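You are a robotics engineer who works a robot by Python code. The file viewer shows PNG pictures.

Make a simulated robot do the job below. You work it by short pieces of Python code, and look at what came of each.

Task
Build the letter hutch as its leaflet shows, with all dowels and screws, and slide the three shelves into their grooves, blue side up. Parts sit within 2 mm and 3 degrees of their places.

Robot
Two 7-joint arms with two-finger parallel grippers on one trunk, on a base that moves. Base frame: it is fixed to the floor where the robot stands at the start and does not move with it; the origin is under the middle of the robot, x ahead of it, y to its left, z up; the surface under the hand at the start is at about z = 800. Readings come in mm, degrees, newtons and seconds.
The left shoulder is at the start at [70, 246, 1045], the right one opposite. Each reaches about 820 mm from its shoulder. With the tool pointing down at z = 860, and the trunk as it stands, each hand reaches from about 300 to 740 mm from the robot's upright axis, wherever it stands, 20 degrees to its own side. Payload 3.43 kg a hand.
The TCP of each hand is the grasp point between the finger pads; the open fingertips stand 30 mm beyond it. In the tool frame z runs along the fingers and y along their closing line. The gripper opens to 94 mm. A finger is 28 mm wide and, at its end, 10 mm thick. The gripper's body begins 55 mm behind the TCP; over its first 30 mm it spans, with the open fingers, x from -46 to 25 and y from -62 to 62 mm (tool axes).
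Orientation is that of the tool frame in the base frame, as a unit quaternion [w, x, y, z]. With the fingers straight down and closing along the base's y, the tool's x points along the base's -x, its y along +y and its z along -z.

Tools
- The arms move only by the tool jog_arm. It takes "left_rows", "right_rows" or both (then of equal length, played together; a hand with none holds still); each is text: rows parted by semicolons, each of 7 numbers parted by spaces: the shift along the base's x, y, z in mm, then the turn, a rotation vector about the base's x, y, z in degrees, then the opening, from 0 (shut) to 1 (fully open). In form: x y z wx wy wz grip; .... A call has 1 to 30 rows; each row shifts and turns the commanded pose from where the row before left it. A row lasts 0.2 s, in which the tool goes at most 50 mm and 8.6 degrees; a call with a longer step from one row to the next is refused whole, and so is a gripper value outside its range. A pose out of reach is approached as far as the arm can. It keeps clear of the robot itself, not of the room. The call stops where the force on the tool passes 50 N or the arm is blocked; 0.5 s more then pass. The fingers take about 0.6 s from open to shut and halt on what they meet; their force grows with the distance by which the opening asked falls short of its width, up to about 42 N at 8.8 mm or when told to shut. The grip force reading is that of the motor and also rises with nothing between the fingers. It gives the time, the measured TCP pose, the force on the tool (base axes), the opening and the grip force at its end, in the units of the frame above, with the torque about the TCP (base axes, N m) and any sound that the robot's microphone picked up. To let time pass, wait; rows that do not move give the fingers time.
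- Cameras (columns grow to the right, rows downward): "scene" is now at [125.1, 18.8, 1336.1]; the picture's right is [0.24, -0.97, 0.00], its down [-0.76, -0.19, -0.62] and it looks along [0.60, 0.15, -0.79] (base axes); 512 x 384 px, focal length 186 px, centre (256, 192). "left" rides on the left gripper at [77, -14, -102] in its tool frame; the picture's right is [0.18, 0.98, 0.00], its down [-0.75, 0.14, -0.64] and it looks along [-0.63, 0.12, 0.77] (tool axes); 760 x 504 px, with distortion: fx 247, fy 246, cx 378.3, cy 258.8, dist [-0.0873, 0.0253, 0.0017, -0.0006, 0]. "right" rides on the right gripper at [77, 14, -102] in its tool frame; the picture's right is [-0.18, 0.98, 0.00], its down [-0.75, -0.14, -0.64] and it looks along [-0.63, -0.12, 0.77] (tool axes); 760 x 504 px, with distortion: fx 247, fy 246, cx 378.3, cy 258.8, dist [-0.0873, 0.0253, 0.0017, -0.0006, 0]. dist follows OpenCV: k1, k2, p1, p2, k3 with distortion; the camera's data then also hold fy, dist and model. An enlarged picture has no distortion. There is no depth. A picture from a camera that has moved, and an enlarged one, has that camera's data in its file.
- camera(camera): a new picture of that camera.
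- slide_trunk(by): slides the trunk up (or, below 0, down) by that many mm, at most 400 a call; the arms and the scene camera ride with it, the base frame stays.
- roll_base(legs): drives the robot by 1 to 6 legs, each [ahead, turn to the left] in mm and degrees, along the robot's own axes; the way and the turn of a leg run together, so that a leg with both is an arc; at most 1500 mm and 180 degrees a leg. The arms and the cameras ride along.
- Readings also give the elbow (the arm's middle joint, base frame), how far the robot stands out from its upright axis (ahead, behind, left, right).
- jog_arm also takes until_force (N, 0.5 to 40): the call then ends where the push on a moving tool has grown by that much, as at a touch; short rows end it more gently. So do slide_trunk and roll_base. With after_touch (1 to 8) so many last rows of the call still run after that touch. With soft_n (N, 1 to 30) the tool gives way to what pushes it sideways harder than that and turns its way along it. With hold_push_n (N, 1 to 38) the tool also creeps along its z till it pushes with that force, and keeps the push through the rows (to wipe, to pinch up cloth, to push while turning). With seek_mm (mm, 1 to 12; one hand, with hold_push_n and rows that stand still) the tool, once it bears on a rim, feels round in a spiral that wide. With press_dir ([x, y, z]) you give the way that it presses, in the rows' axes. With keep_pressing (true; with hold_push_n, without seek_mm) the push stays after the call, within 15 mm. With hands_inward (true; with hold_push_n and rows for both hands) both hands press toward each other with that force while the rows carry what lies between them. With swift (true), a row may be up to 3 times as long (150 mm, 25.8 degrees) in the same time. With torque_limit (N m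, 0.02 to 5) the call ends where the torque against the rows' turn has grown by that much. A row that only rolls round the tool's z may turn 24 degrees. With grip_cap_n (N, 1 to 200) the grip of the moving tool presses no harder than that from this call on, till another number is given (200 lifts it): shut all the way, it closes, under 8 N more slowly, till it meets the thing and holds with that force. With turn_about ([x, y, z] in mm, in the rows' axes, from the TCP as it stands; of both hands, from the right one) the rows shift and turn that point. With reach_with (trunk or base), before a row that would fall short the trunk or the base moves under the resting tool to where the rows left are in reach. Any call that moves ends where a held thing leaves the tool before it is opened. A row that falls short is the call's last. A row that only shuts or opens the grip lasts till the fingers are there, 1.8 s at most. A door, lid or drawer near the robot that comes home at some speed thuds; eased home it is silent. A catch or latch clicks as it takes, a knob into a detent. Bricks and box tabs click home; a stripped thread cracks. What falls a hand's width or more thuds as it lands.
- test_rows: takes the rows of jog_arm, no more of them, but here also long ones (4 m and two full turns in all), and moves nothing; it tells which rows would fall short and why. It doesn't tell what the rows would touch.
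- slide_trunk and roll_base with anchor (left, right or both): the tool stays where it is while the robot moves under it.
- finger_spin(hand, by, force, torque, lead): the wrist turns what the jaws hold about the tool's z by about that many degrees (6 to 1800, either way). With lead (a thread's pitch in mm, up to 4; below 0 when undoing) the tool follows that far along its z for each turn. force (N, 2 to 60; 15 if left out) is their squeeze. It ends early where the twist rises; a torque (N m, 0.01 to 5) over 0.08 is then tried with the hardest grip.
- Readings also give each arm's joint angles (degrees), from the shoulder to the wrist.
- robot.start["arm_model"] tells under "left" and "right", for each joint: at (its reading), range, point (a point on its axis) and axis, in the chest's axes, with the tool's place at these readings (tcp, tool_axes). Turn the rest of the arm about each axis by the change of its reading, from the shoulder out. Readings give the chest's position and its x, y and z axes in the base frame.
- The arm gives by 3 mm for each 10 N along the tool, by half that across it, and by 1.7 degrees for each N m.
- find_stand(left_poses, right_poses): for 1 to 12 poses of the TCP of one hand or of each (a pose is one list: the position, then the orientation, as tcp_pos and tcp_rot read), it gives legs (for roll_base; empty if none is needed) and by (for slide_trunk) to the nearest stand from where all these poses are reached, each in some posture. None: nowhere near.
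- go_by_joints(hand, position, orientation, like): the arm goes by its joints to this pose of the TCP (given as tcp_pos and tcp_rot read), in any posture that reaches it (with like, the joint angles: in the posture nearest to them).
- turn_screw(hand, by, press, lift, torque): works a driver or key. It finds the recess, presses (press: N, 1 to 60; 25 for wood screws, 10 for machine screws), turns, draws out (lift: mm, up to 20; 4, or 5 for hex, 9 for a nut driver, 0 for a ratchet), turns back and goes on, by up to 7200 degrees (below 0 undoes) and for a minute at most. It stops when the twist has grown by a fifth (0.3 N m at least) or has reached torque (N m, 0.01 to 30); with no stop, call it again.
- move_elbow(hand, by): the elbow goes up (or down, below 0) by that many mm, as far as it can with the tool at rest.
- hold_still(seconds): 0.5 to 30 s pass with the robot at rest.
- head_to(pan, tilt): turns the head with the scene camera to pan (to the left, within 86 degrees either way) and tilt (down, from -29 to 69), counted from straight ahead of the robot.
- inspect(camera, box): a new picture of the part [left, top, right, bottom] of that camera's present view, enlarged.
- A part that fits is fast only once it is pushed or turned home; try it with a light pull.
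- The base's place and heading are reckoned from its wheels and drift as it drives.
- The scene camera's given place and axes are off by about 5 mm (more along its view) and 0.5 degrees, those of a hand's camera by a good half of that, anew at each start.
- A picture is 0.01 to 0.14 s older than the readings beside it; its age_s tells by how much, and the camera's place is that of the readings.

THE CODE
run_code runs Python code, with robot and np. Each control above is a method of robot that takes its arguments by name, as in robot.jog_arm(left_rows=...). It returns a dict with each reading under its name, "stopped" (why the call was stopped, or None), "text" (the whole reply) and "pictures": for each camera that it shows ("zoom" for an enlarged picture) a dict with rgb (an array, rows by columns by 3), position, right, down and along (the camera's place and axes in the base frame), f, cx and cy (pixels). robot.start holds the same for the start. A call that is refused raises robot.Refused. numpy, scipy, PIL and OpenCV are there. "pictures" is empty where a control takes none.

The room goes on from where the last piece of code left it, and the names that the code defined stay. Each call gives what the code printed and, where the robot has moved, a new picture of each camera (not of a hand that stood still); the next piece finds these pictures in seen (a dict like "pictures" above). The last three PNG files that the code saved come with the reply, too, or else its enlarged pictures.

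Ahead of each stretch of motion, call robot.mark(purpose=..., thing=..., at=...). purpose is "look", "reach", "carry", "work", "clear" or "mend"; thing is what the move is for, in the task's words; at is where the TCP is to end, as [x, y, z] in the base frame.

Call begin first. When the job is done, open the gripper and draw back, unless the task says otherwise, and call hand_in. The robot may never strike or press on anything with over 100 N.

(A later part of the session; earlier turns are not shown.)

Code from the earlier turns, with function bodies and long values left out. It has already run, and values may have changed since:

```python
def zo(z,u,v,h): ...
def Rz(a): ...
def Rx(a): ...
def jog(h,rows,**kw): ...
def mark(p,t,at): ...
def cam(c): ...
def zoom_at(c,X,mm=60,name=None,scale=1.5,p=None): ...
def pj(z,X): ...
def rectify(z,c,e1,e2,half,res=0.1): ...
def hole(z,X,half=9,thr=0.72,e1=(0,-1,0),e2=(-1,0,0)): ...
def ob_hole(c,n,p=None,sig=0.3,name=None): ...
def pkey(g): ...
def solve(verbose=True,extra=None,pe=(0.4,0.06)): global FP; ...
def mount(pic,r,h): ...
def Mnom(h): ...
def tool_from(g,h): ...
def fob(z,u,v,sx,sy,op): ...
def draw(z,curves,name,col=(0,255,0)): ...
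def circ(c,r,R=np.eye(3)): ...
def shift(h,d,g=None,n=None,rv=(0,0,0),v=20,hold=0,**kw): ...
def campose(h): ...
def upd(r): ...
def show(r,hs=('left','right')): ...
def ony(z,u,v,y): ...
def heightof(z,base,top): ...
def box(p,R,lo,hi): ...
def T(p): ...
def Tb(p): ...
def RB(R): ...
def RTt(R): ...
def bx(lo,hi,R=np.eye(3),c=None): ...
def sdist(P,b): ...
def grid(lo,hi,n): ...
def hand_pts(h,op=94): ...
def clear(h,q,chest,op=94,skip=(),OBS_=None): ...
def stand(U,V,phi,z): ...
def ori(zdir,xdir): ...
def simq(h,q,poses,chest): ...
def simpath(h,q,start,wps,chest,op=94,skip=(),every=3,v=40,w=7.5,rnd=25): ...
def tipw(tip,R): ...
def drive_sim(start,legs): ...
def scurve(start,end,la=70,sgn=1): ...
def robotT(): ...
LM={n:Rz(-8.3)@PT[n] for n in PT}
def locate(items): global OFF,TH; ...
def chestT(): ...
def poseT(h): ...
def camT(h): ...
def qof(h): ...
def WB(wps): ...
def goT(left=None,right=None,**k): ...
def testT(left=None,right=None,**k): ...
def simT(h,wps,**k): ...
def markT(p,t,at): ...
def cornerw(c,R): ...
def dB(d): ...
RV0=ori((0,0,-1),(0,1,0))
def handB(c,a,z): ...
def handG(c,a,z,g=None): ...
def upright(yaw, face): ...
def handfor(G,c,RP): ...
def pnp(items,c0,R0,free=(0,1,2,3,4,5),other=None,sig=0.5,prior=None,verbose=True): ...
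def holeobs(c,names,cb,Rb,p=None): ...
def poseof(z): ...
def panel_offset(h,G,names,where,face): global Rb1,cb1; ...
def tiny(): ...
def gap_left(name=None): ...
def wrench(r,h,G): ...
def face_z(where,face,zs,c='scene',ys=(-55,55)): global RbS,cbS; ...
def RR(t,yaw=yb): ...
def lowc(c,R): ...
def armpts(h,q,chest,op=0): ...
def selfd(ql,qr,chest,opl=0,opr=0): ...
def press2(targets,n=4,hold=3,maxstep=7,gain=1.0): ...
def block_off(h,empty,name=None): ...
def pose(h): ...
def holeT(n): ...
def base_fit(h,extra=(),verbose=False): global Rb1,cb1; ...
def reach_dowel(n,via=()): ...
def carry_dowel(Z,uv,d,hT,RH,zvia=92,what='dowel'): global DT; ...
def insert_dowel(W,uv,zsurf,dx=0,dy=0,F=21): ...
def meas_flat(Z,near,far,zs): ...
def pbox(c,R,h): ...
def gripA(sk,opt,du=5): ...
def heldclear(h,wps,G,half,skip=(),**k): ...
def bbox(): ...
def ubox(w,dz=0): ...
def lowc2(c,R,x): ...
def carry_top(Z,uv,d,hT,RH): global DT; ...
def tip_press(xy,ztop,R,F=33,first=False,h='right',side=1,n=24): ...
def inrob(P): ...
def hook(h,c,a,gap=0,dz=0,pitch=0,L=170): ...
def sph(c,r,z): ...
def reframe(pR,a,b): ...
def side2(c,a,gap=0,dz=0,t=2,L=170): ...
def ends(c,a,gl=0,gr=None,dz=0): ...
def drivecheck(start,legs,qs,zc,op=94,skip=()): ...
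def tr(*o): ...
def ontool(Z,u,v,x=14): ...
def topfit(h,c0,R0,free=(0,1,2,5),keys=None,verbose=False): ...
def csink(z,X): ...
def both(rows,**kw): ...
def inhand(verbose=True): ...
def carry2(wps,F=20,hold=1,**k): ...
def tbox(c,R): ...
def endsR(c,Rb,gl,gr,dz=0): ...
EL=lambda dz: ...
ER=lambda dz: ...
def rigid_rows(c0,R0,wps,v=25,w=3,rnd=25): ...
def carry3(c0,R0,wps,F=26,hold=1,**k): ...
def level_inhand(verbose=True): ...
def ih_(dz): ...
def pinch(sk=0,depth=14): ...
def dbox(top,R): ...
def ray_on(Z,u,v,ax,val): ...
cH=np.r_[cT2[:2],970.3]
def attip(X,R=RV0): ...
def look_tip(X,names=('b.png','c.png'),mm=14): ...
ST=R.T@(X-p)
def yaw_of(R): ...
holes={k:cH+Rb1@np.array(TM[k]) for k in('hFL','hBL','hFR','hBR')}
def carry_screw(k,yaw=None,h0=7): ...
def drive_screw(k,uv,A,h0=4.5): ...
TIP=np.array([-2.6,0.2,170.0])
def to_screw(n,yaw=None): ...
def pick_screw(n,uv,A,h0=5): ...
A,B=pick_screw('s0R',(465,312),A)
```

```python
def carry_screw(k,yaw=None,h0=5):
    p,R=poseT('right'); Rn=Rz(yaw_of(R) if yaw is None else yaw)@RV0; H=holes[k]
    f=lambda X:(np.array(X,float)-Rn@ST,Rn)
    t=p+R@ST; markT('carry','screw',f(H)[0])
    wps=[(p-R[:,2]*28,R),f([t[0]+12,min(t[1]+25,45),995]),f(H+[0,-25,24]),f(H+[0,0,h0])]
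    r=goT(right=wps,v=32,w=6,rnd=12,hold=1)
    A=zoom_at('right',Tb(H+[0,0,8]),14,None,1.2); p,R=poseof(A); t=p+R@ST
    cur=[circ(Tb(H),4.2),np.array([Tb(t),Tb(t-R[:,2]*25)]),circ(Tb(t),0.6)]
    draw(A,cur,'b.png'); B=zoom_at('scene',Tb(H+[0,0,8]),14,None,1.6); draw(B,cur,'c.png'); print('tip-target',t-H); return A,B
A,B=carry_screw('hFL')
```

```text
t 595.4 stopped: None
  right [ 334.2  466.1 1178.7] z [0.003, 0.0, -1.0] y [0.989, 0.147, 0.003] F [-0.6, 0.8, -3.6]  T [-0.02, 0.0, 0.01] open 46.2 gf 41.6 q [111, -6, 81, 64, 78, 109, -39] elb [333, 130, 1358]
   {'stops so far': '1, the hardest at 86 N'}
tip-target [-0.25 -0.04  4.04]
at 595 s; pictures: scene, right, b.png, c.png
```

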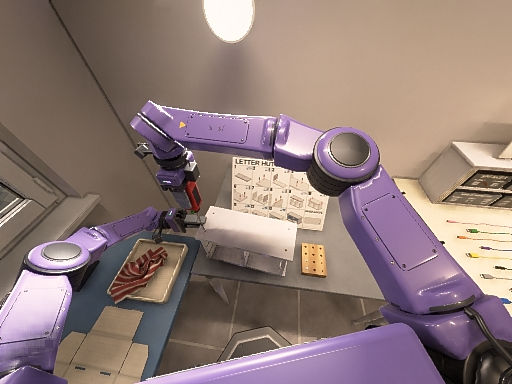

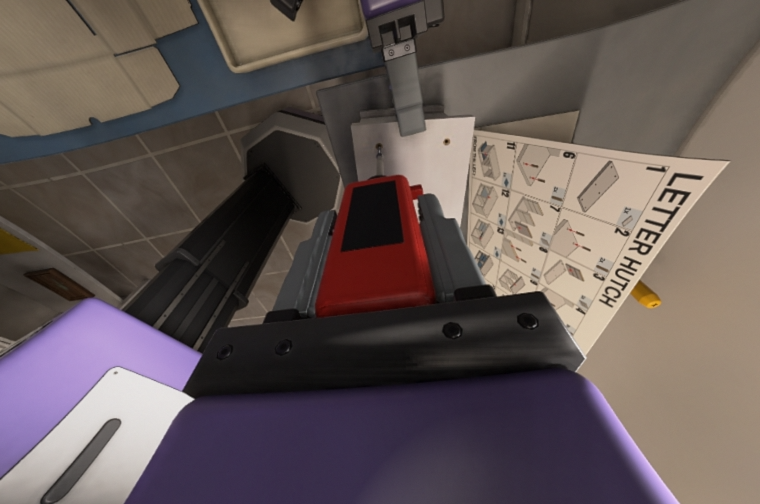

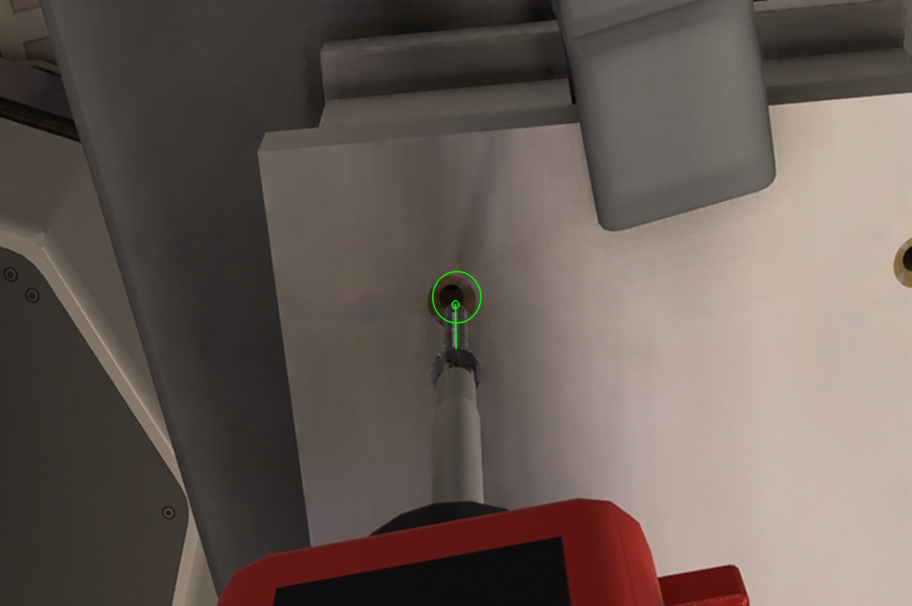

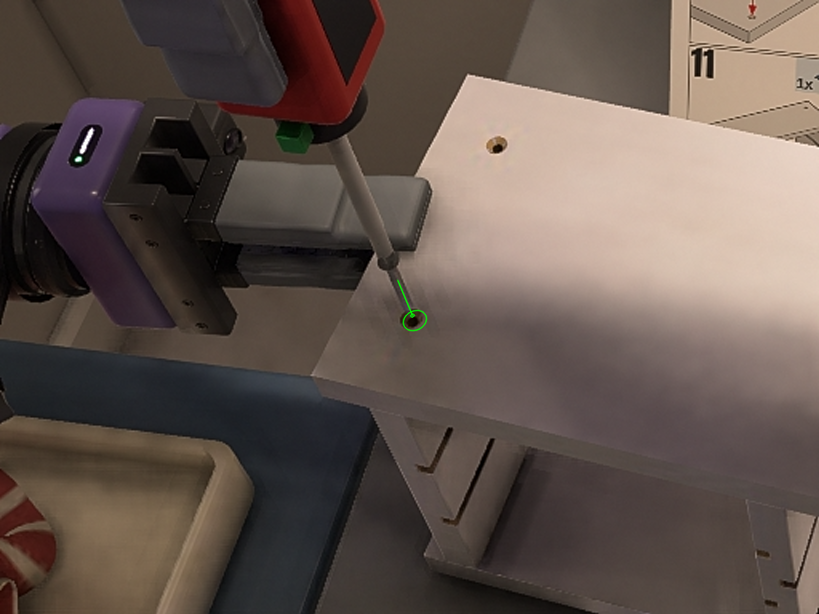

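```python
r=drive_screw('hFL',(452,299),A)
Zl=zoom_at('left',Tb(holes['hFL']),12,'a.png',1.2)
```

```text
corr [-0.62 -0.04  0.46]
t 595.9 stopped: None
  right [ 332.7  465.6 1180. ] z [0.003, 0.003, -1.0] y [0.99, 0.144, 0.003] F [0.0, -0.2, -3.0]  T [0.05, 0.01, -0.01] open 46.2 gf 42.1 q [111, -6, 82, 64, 78, 110, -39] elb [331, 129, 1360]
   {'stops so far': '1, the hardest at 86 N'}
t 624.1 stopped: the driver has come to a stand: the screw is home, or wants a harder push
  left [366.  506.8 963.9] z [0.218, -0.976, 0.003] y [-0.001, -0.003, -1.0] F [-0.9, 0.2, 5.5]  T [0.07, 0.06, 0.1] open 15.8 gf 41.5 q [76, 28, 50, 48, 61, -108, -7] elb [78, 614, 1175]
  right [ 335.2  463.2 1140.8] z [-0.012, 0.023, -1.0] y [0.987, 0.162, -0.008] F [-0.5, 0.5, -3.5]  T [0.02, -0.05, -0.02] open 46.2 gf 41.5 q [107, -4, 81, 68, 77, 104, -36] elb [349, 125, 1337]
   {'stops so far': '1, the hardest at 86 N', 'turned': 0.0}
bit tip [ 0.8   0.75 -0.4 ]
at 624 s; pictures: scene, right, b.png, c.png, a.png
```

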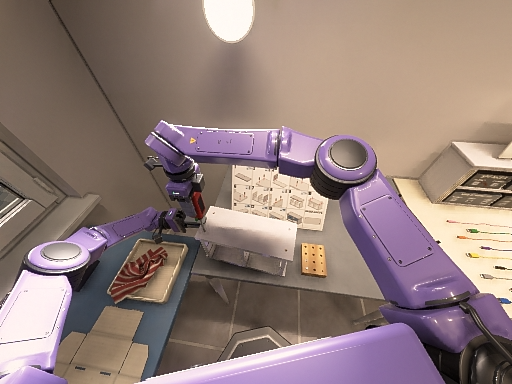

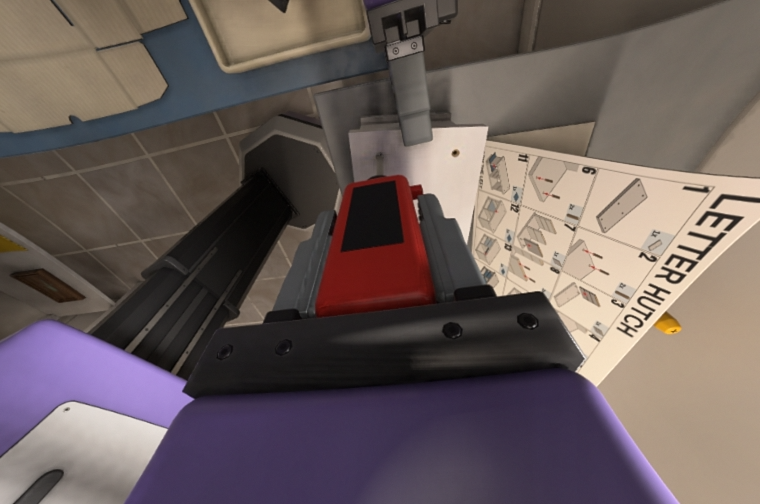

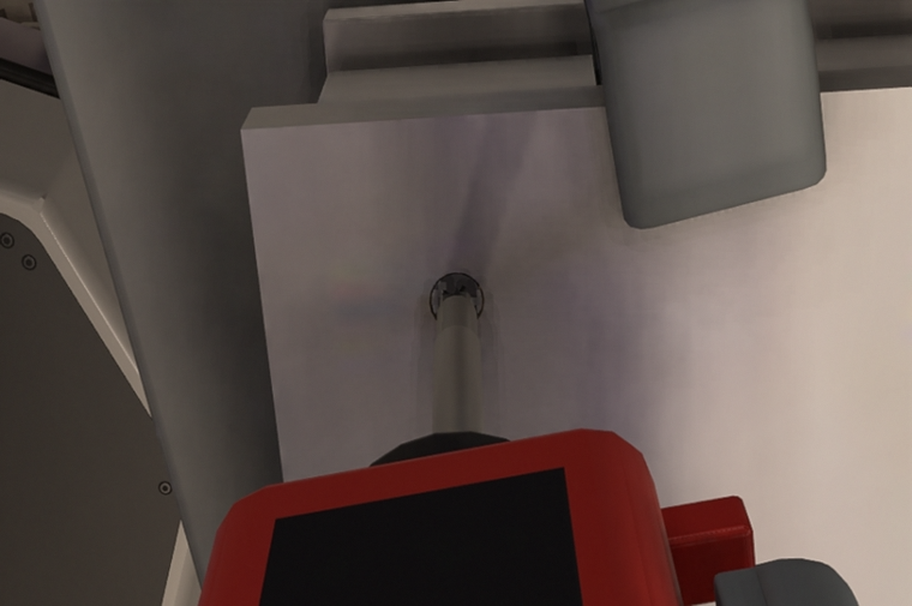

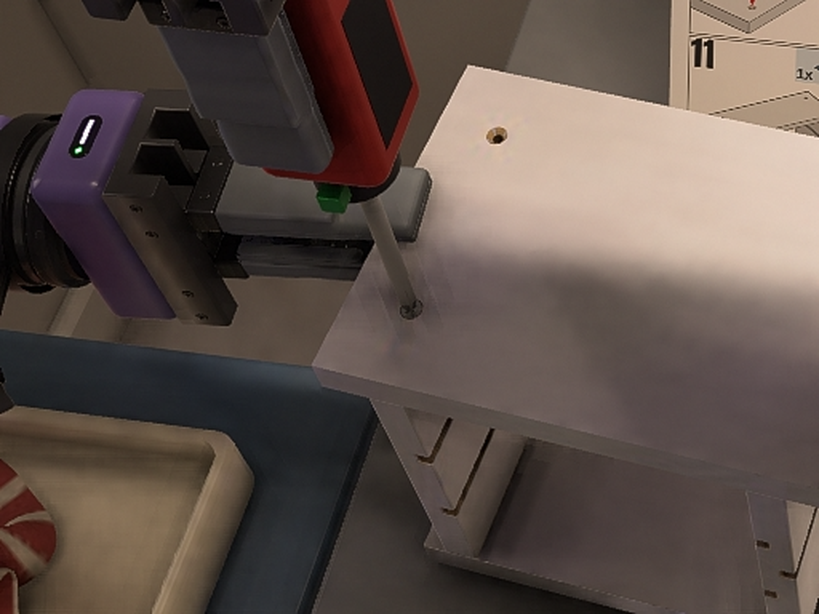

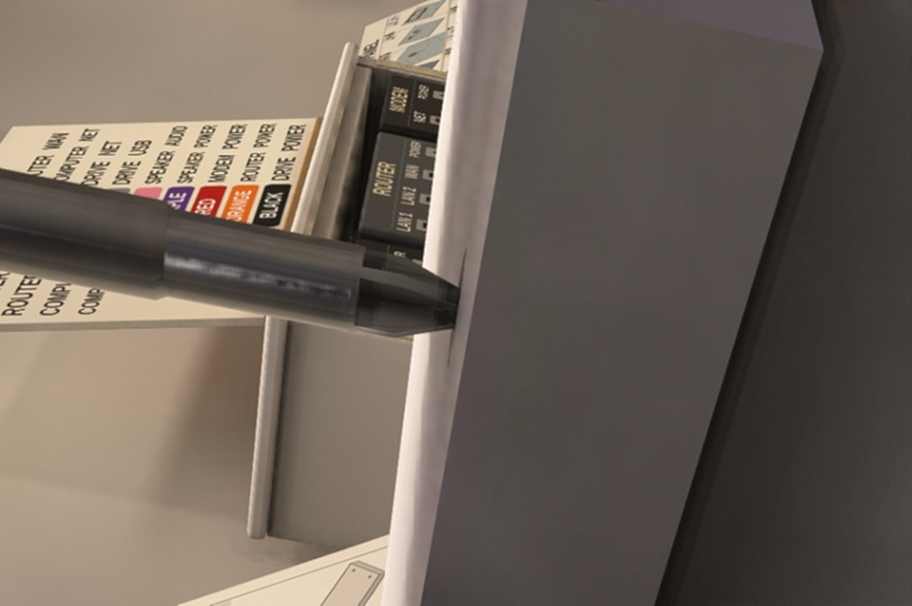

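```python
import inspect as _i
print({k:np.round(v,1) for k,v in LM.items()})
print({k:np.round(v,1) for k,v in holes.items()})
tiny()
```

```text
{'bBL': array([508.2, 401.2, 817.1]), 'bBR': array([474.4,  79.8, 817.1]), 'bFL': array([369.4, 415. , 817.1]), 'bFR': array([335.3,  93.8, 817.1]), 'bFRb': array([335.9,  94.7, 801.8]), 'dv_BL': array([ 539.5, -124.6,  816.1]), 'dv_BR': array([ 521.8, -262.4,  816.1]), 'dv_FL': array([ 401.4, -106.3,  816.1]), 'dv_FLb': array([ 401.3, -106.5,  801.8]), 'dv_FR': array([ 383.3, -244.3,  816.1]), 'dv_g1a': array([ 443.6, -111.8,  816.2]), 'dv_g2a': array([ 490.9, -118. ,  816.1]), 'dv_h1': array([ 397.1, -136.1,  809.3]), 'dv_h2': array([ 386.4, -214.7,  809.6]), 'hLb': array([476.9, 387. , 817.1]), 'hLf': array([397.3, 395.3, 817.1]), 'hMb': array([461.8, 243.5, 817.1]), 'hMf': array([382.2, 251.8, 817.1]), 'hRb': array([446.7, 100. , 817.1]), 'hRf': array([367.1, 108.3, 817.1]), 'lfBL': array([557.8, 358.9, 807.7]), 'lfBR': array([557.6, -60.5, 807.5]), 'lfTR': array([ 707.2,  -61.1, 1066.5]), 'lfg1': array([605.8, 270.5, 887.2]), 'lfg2': array([648.9, 270. , 963.9]), 'lfg3': array([645.7, 189.4, 966.8]), 'lfg4': array([648.5,  28.5, 964.4]), 'lfg5': array([646.1, 108.7, 965.7]), 'd0M': array([369.1,  -6.5, 845.6]), 'd1M': array([398.8,  -6.7, 845.7]), 'd2L': array([429.1,  23.3, 845.6]), 'd2M': array([428.8,  -6.7, 845.7]), 'd2R': array([428.8, -36.6, 845.8]), 'd3L': array([458.6,  23. , 845.7]), 'd3M': array([458.6,  -6.8, 845.6]), 'd3R': array([458.8, -36.6, 845.6]), 'kBL': array([474.1,  38.1, 832. ]), 'kBR': array([474.3, -51.8, 831.9]), 'kFL': array([354.3,  38. , 832. ]), 'kFR': array([354.3, -51.7, 832. ]), 's0L': array([369.3,  22.6, 839.8]), 's0R': array([368.3, -36.4, 840.3]), 's1L': array([399.3,  22.6, 840. ]), 's1R':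 array([398.3, -38.4, 840.5]), 'drv': array([ 875.7,  -45.1, 1026.6]), 'drvhole': array([872.5, -45.2, 872. ])}
{'hFL': array([399.7, 400.9, 970.3]), 'hBL': array([479.2, 392.4, 970.3]), 'hFR': array([369.2, 113.3, 970.3]), 'hBR': array([448.8, 104.8, 970.3])}
at 624 s; pictures: t.png
```

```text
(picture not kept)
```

```python
A,B=to_screw('s1L',yaw=0)
```

```text
t 628.0 stopped: None
  right [ 391.    90.2 1017.2] z [-0.001, -0.002, -1.0] y [0.989, 0.15, -0.002] F [0.7, 0.1, -2.9]  T [0.0, -0.03, 0.01] open 46.2 gf 42.3 q [107, 72, 62, 133, 58, 94, -41] elb [344, -234, 1278]
   {'stops so far': '1, the hardest at 86 N'}
tip-target [-0.09 -0.71  8.49]
at 628 s; pictures: scene, right, b.png, c.png
```

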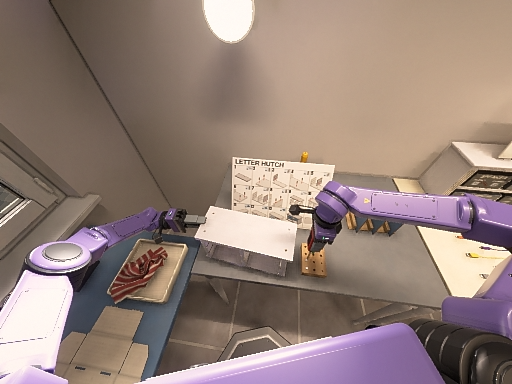

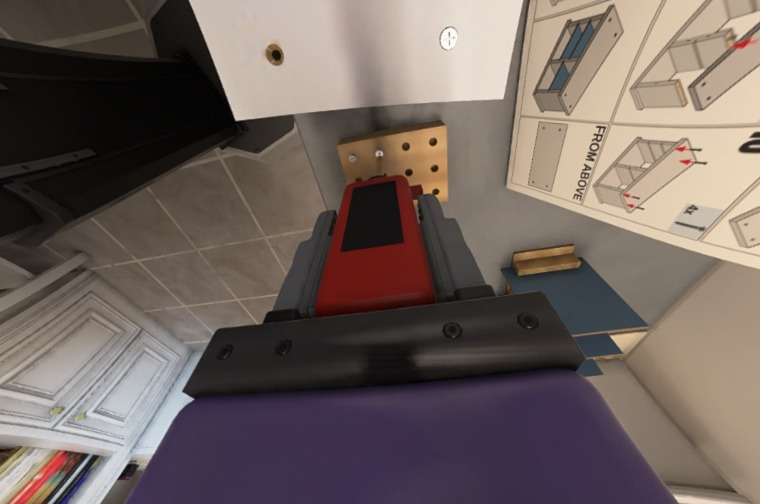

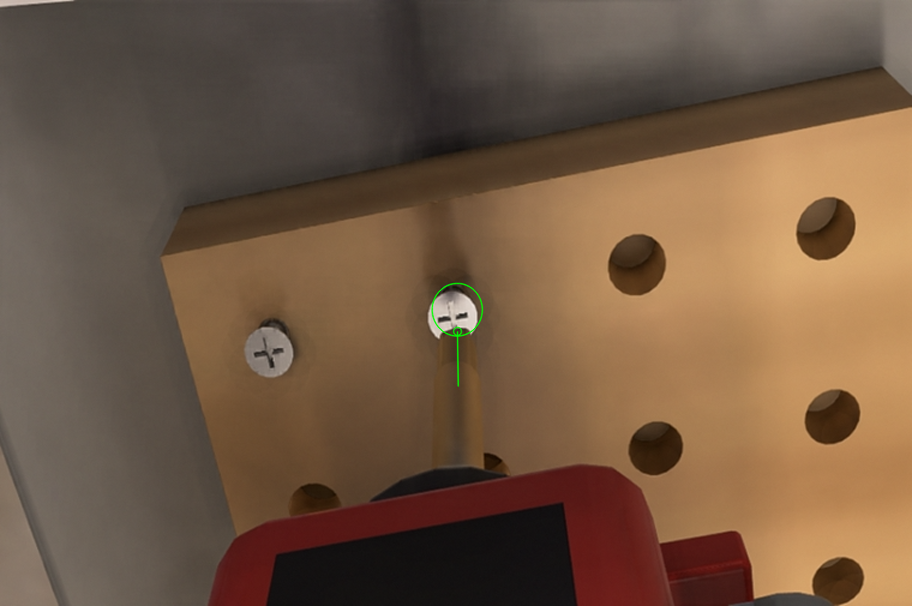

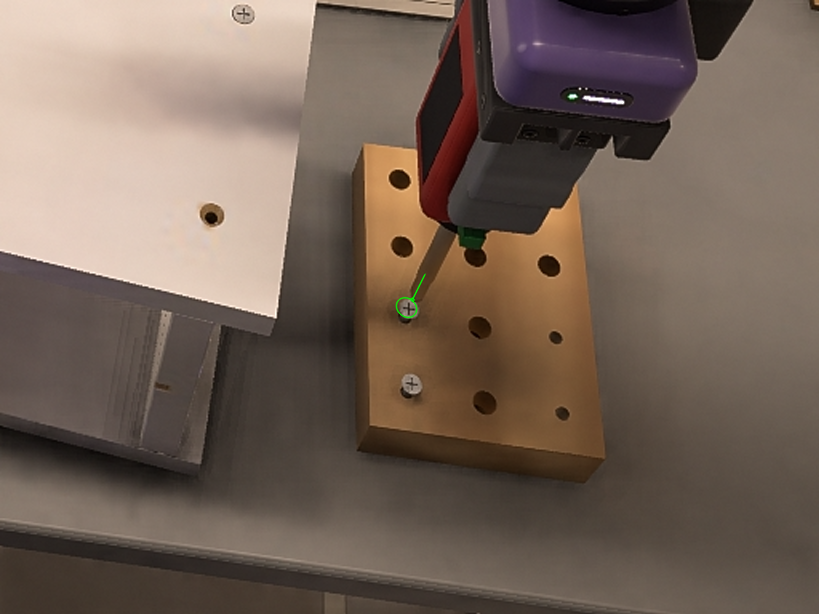

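```python
A,B=pick_screw('s1L',(453,317),A)
```

```text
corr [-0.78 -0.22 -3.49]
t 628.5 stopped: None
  right [ 390.5   90.6 1015.2] z [-0.001, -0.002, -1.0] y [0.989, 0.15, -0.002] F [0.5, -0.7, -2.6]  T [0.02, -0.01, -0.01] open 46.2 gf 41.8 q [106, 72, 62, 133, 58, 93, -40] elb [339, -230, 1280]
   {'stops so far': '1, the hardest at 86 N'}
t 654.4 stopped: None
  right [ 391.5   87.1 1027.6] z [-0.008, 0.018, -1.0] y [0.989, 0.148, -0.006] F [-0.4, 0.6, -2.7] [-0.06, -0.07, -3.24] T [-0.02, 0.0, 0.01] open 46.2 gf 42.0 q [109, 74, 62, 133, 60, 94, -42] elb [333, -237, 1280]
   {'stops so far': '1, the hardest at 86 N', 'turned': 0.0}
yaw 0.08749590490019915 tip [ 2.11 -1.06 17.35]
at 655 s; pictures: scene, right, b.png, c.png
```

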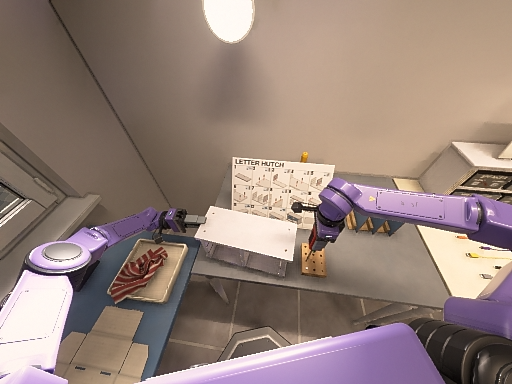

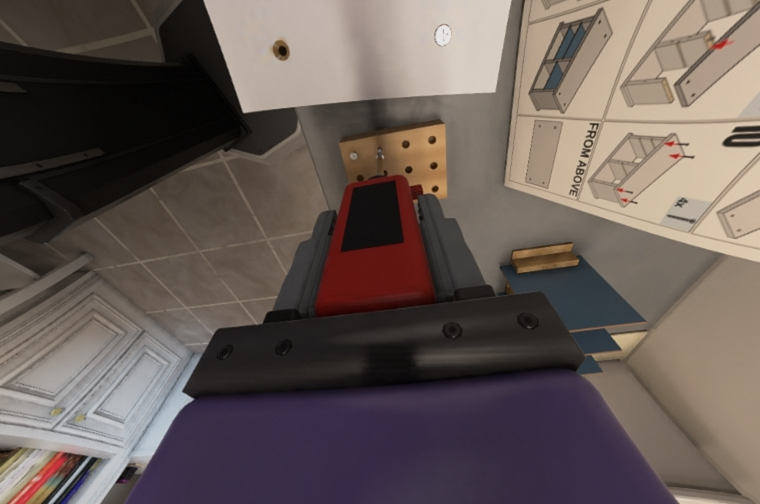

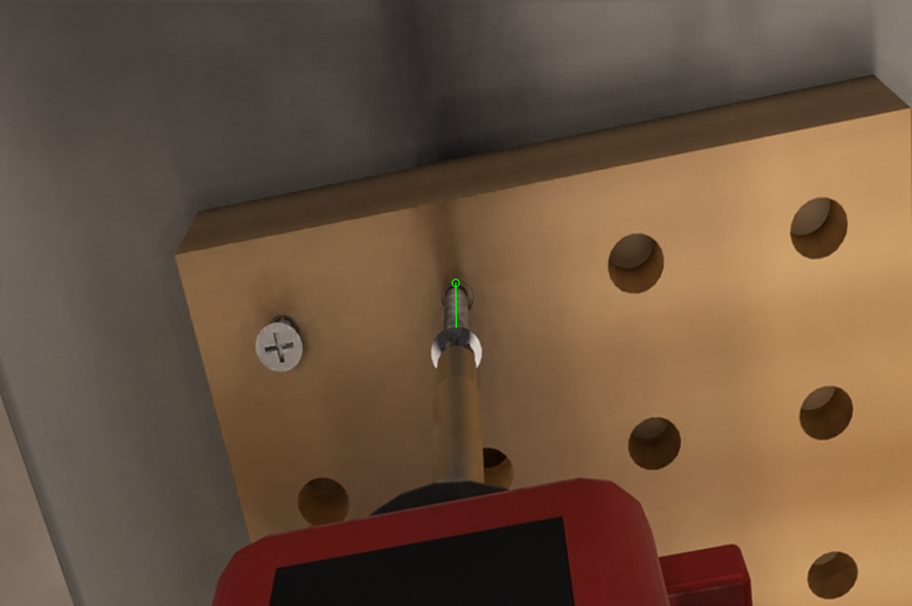

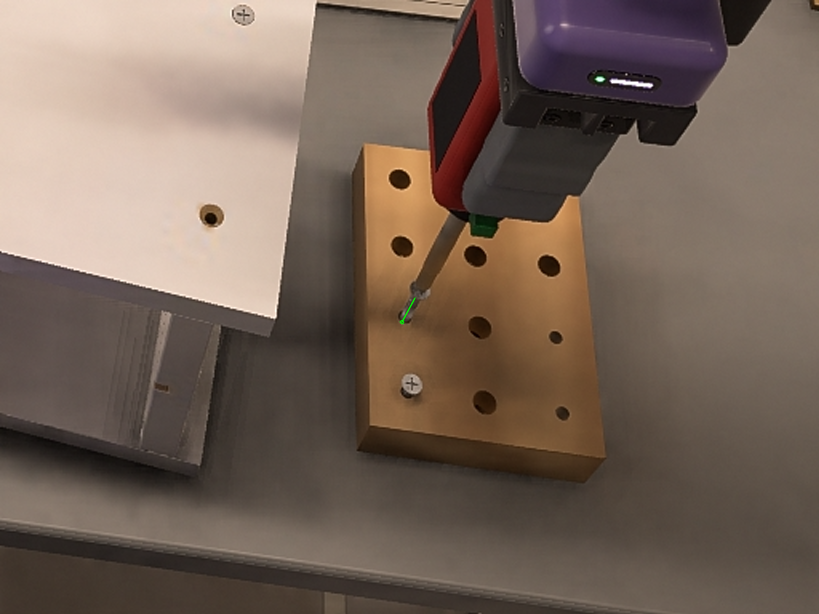

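```python
A,B=carry_screw('hBL')
```

```text
t 659.0 stopped: None
  right [ 411.   469.7 1179.9] z [-0.003, -0.003, -1.0] y [0.989, 0.15, -0.003] F [0.5, 1.2, -3.1]  T [0.02, -0.03, 0.02] open 46.2 gf 42.3 q [109, -10, 76, 44, 79, 112, -56] elb [324, 149, 1346]
   {'stops so far': '1, the hardest at 86 N'}
tip-target [-3.67  2.3   3.28]
at 659 s; pictures: scene, right, b.png, c.png
```

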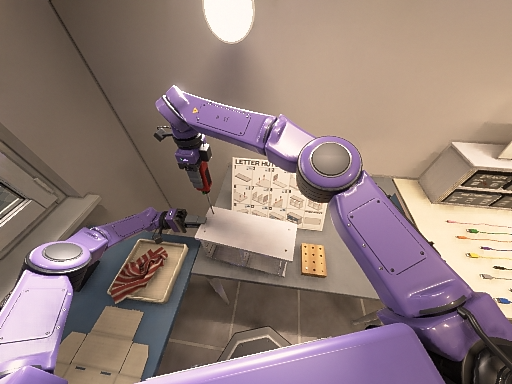

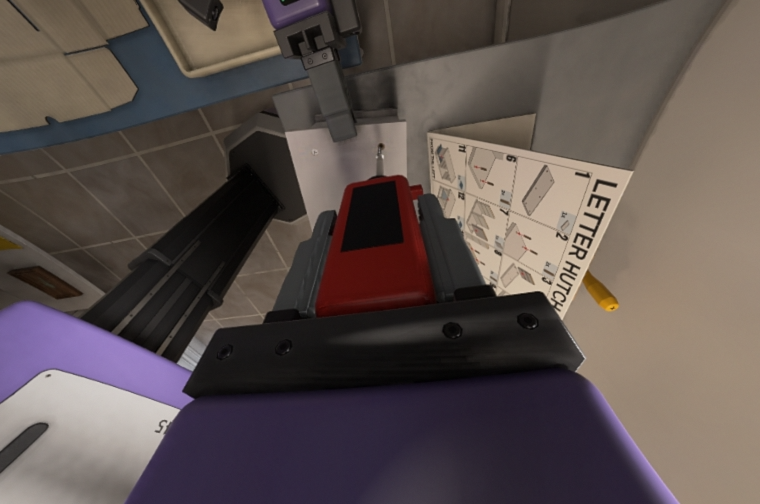

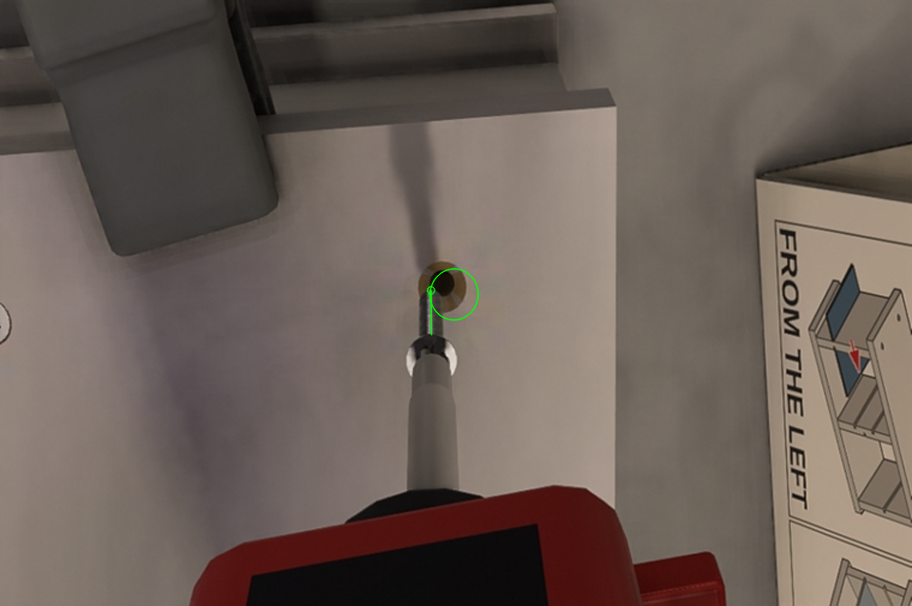

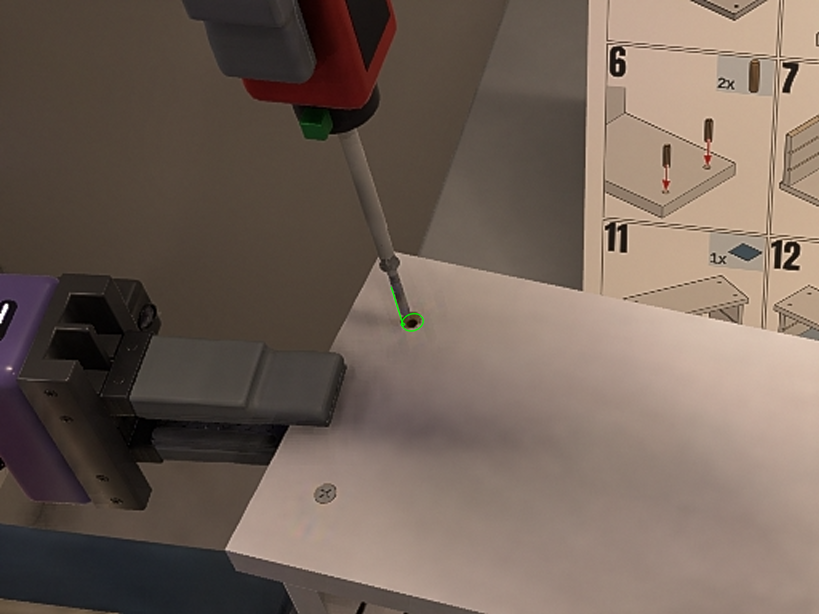

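```python
r=drive_screw('hBL',(442,287),A); print(r['text'][-600:])
zoom_at('left',Tb(holes['hBL']),12,'a.png',1.2)
```

```text
corr [ 1.81 -0.67  1.22]
t 660.5 stopped: None
  right [ 412.6  469.3 1179.5] z [0.0, -0.003, -1.0] y [0.988, 0.152, -0.0] F [1.0, 0.4, -3.8]  T [0.04, -0.02, 0.02] open 46.2 gf 42.1 q [109, -10, 76, 44, 79, 112, -56] elb [323, 148, 1348]
   {'stops so far': '1, the hardest at 86 N'}
t 690.6 stopped: the driver has come to a stand: the screw is home, or wants a harder push
  left [366.  506.7 963.9] z [0.221, -0.975, 0.002] y [0.002, -0.001, -1.0] F [-0.8, -1.7, 5.8]  T [0.2, 0.02, 0.35] open 15.8 gf 41.4 q [76, 28, 50, 48, 61, -108, -7] elb [83, 619, 1178]
  right [ 413.2  466.4 1141.1] z [-0.004, 0.017, -1.0] y [0.984, 0.176, -0.001] F [0.1, -0.4, -3.7]  T [0.01, -0.05, -0.05] open 46.2 gf 42.0 q [106, -7, 77, 50, 78, 106, -52] elb [339, 135, 1328]
   {'stops so far': '1, the hardest at 86 N', 'turned': 0.0}
bit tip [ 2.17 -1.18  0.33]
]
right_wrist_torque: [0.01, -0.05, -0.05]
right_opening: 46.2
right_grasp_force: 42.0
right_joint angles: [105.5, -6.9, 76.9, 50.5, 77.9, 106.2, -52.0]
right_elbow: [339.0, 135.1, 1328.2]
trunk travel left (down, up): [-839.0, 1.0]
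robot x, y, heading: [-50.7, 147.1, 26.5]
stands out: [630.0, 272.0, 435.0, 309.0]
chest position: [-51.7, 147.1, 1259.0]
chest axes: [[0.896, 0.444, 0.0003], [-0.444, 0.896, 0.0], [-0.0003, -0.0001, 1.0]]
head pan, tilt: [-10.1, 48.1]
stops so far: 1, the hardest at 86 N
turned: 0.0
stopped: the driver has come to a stand: the screw is home, or wants a harder push
at 691 s; pictures: scene, right, b.png, c.png, a.png
```

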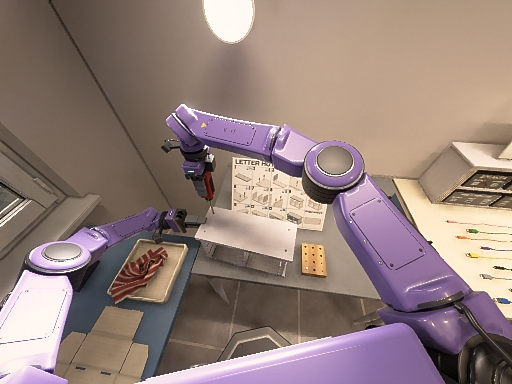

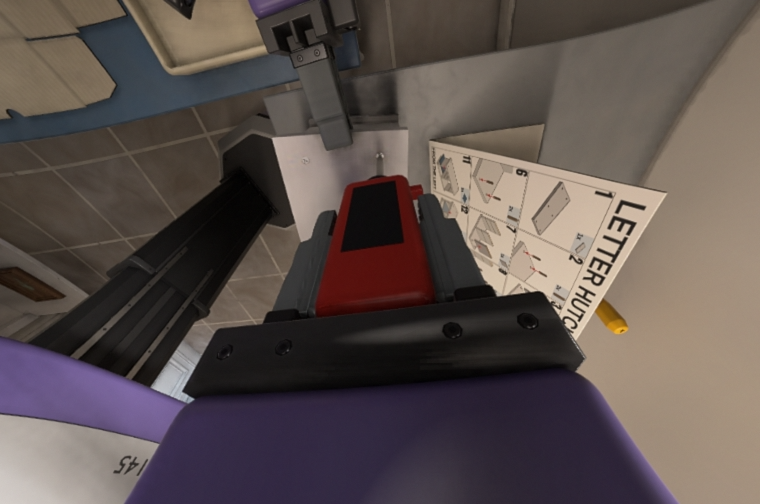

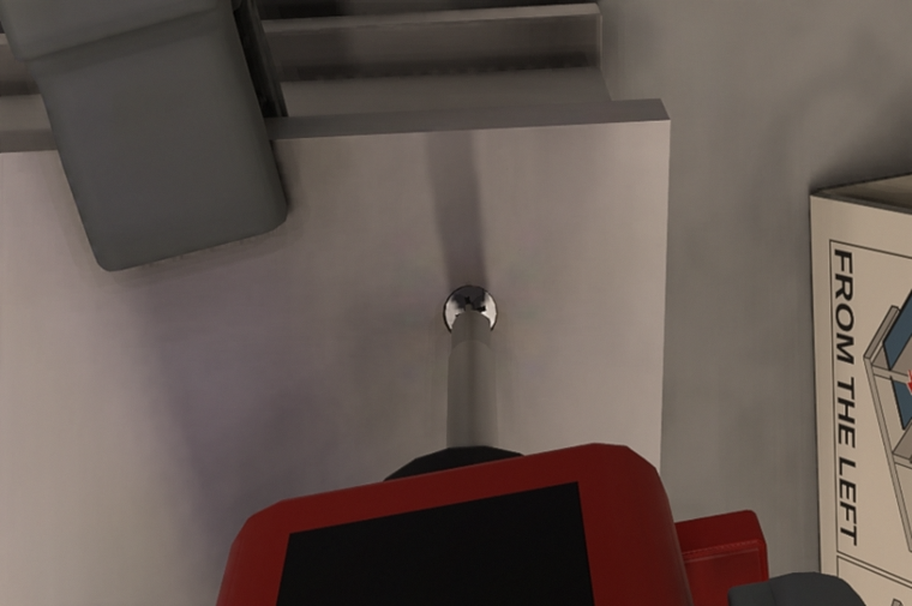

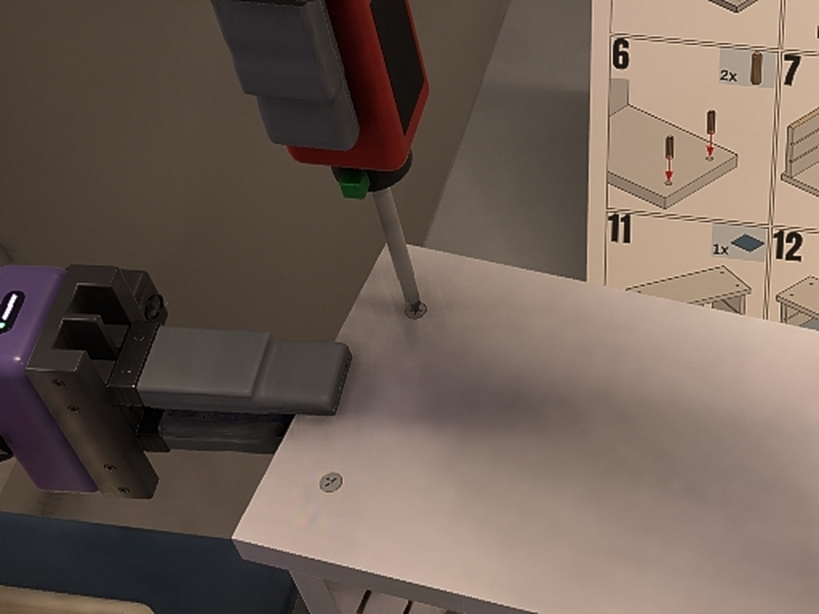

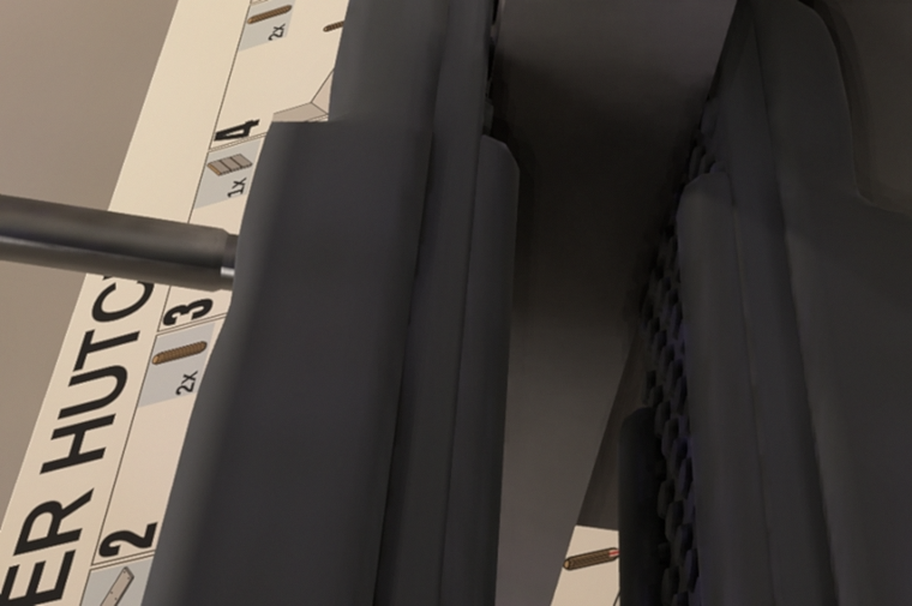

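```python
A,B=to_screw('s0L',yaw=0)
```

```text
t 694.6 stopped: None
  right [ 362.    86.6 1015.5] z [-0.001, -0.002, -1.0] y [0.989, 0.15, -0.002] F [0.0, -0.4, -3.1]  T [0.01, -0.03, -0.02] open 46.2 gf 42.0 q [107, 74, 61, 138, 56, 94, -37] elb [336, -240, 1277]
   {'stops so far': '1, the hardest at 86 N'}
tip-target [ 0.5  -0.7   6.38]
at 695 s; pictures: scene, right, b.png, c.png
```

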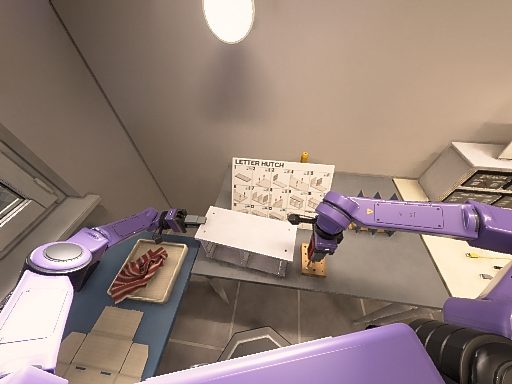

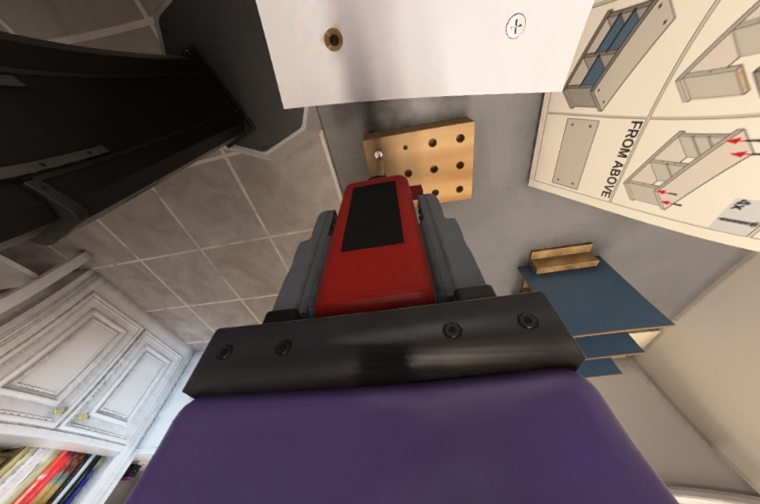

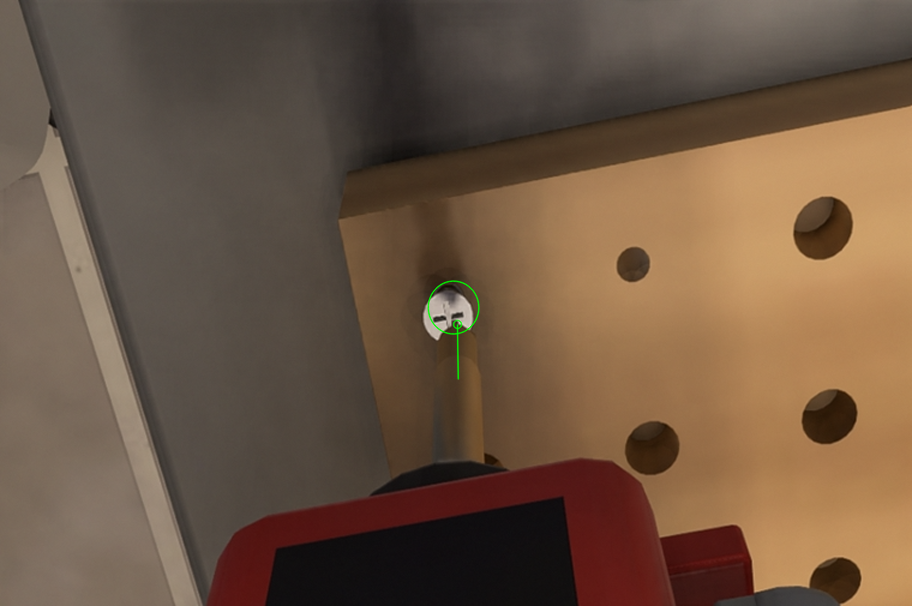

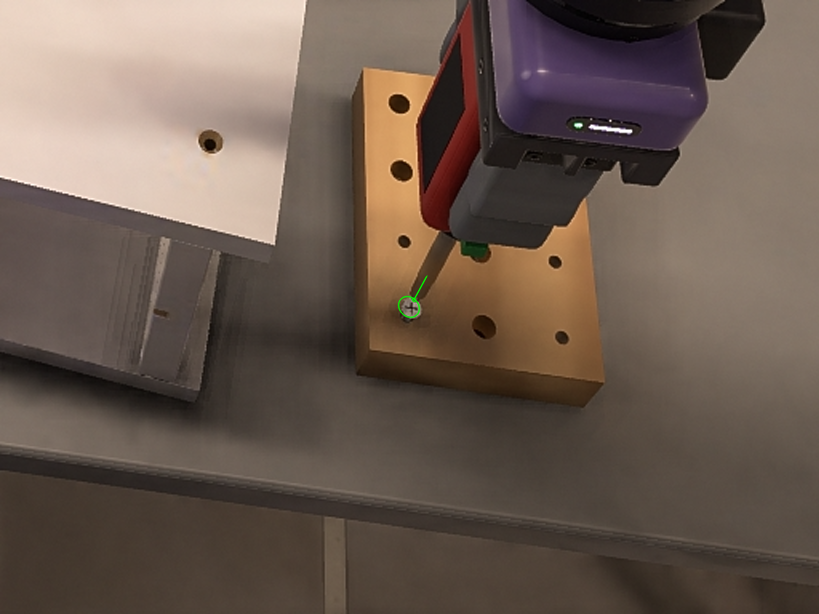

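```python
A,B=pick_screw('s0L',(448,317),A)
```

```text
corr [-1.62 -0.51 -1.38]
t 695.2 stopped: None
  right [ 360.3   85.7 1015.2] z [-0.001, -0.002, -1.0] y [0.989, 0.15, -0.002] F [0.3, 0.2, -3.6]  T [-0.01, -0.01, -0.02] open 46.2 gf 42.2 q [107, 74, 61, 139, 56, 94, -36] elb [335, -240, 1278]
   {'stops so far': '1, the hardest at 86 N'}
t 734.7 stopped: None
  right [ 359.8   80.4 1029.7] z [0.013, 0.004, -1.0] y [0.541, -0.841, 0.004] F [0.1, 0.4, -3.0] [-0.1, 0.06, -3.09] T [0.01, 0.02, 0.01] open 46.2 gf 42.0 q [107, 77, 64, 140, 55, 97, 27] elb [322, -249, 1273]
   {'stops so far': '1, the hardest at 86 N', 'turned': 0.0}
yaw -65.91029265033019 tip [-0.32 -5.27 18.85]
at 735 s; pictures: scene, right, b.png, c.png
```

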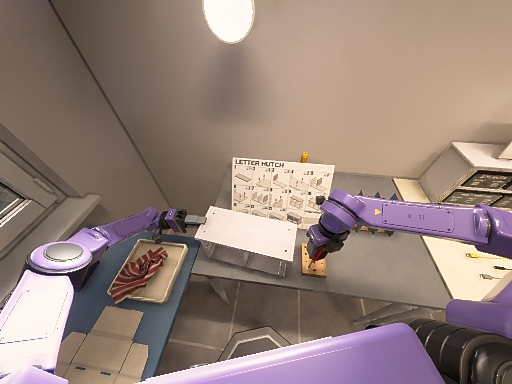

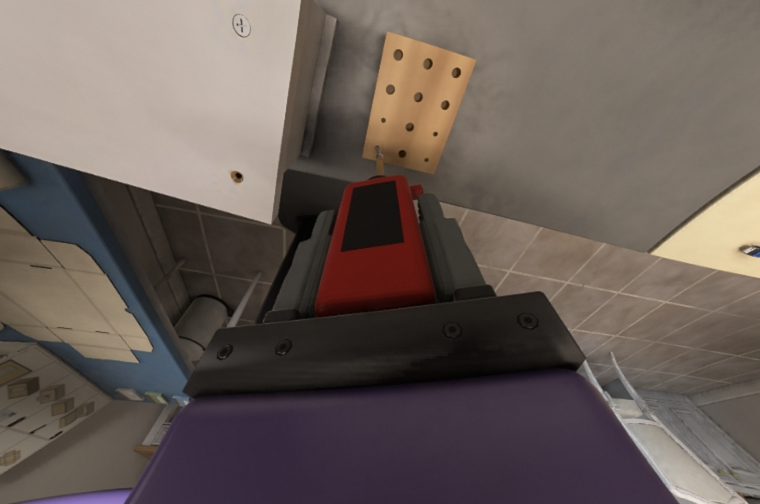

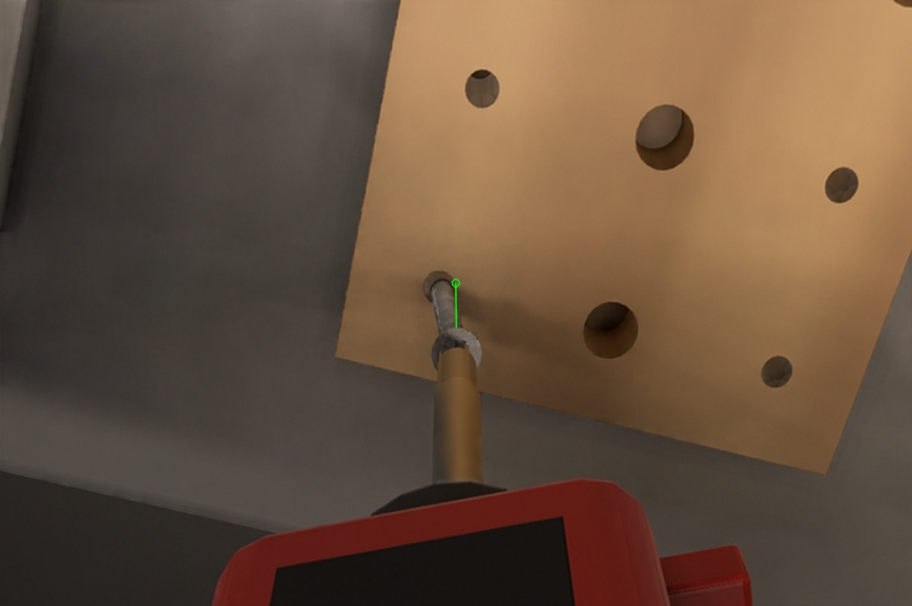

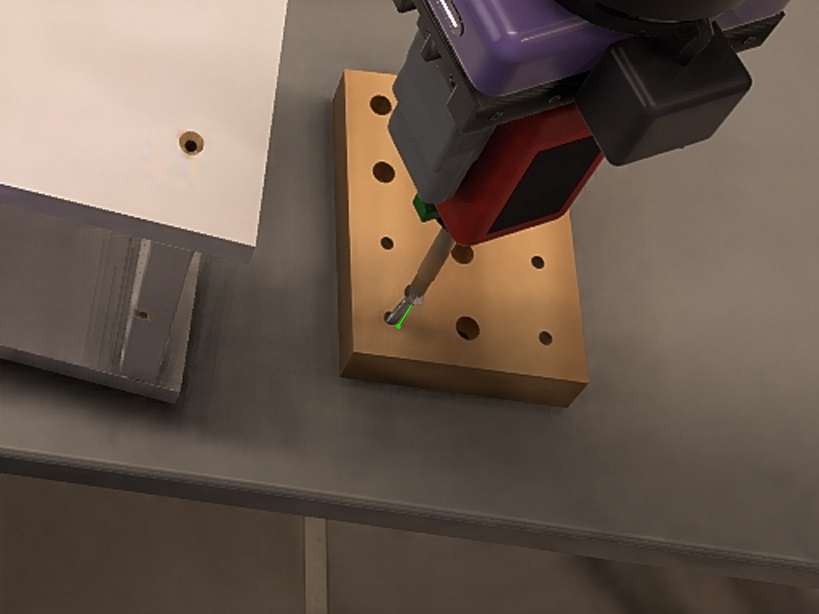

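```python
p,R=poseT('right'); Rn=RV0; H=holes['hFR']
f=lambda X,RR_=Rn:(np.array(X,float)-RR_@ST,RR_)
t=p+R@ST; markT('carry','screw',f(H)[0])
Rm=Rz(-25)@RV0
wps=[(p+[0.3,3.8,3],R),(p+[0.3,3.8,26],R),f([t[0]+3,35,995],Rm),f(H+[0,-22,24]),f(H+[0,0,5])]
print(testT(right=wps,v=30,w=6,rnd=10))
r=goT(right=wps,v=30,w=6,rnd=10,hold=1)
A=zoom_at('right',Tb(H+[0,0,8]),14,None,1.2); p,R=poseof(A); t=p+R@ST
cur=[circ(Tb(H),4.2),np.array([Tb(t),Tb(t-R[:,2]*25)]),circ(Tb(t),0.6)]
draw(A,cur,'b.png'); B=zoom_at('scene',Tb(H+[0,0,8]),14,None,1.6); draw(B,cur,'c.png'); print('tip-target',t-H)
```

```text
every row is in reach
t 738.1 stopped: None
  right [ 346.8  179.2 1181.4] z [-0.004, -0.005, -1.0] y [0.99, 0.144, -0.005] F [0.4, -0.1, -3.6]  T [-0.03, 0.01, -0.01] open 46.2 gf 42.3 q [121, 52, 79, 126, 78, 110, -35] elb [371, -156, 1360]
   {'stops so far': '1, the hardest at 86 N'}
tip-target [-0.78  1.08  6.32]
at 738 s; pictures: scene, right, b.png, c.png
```

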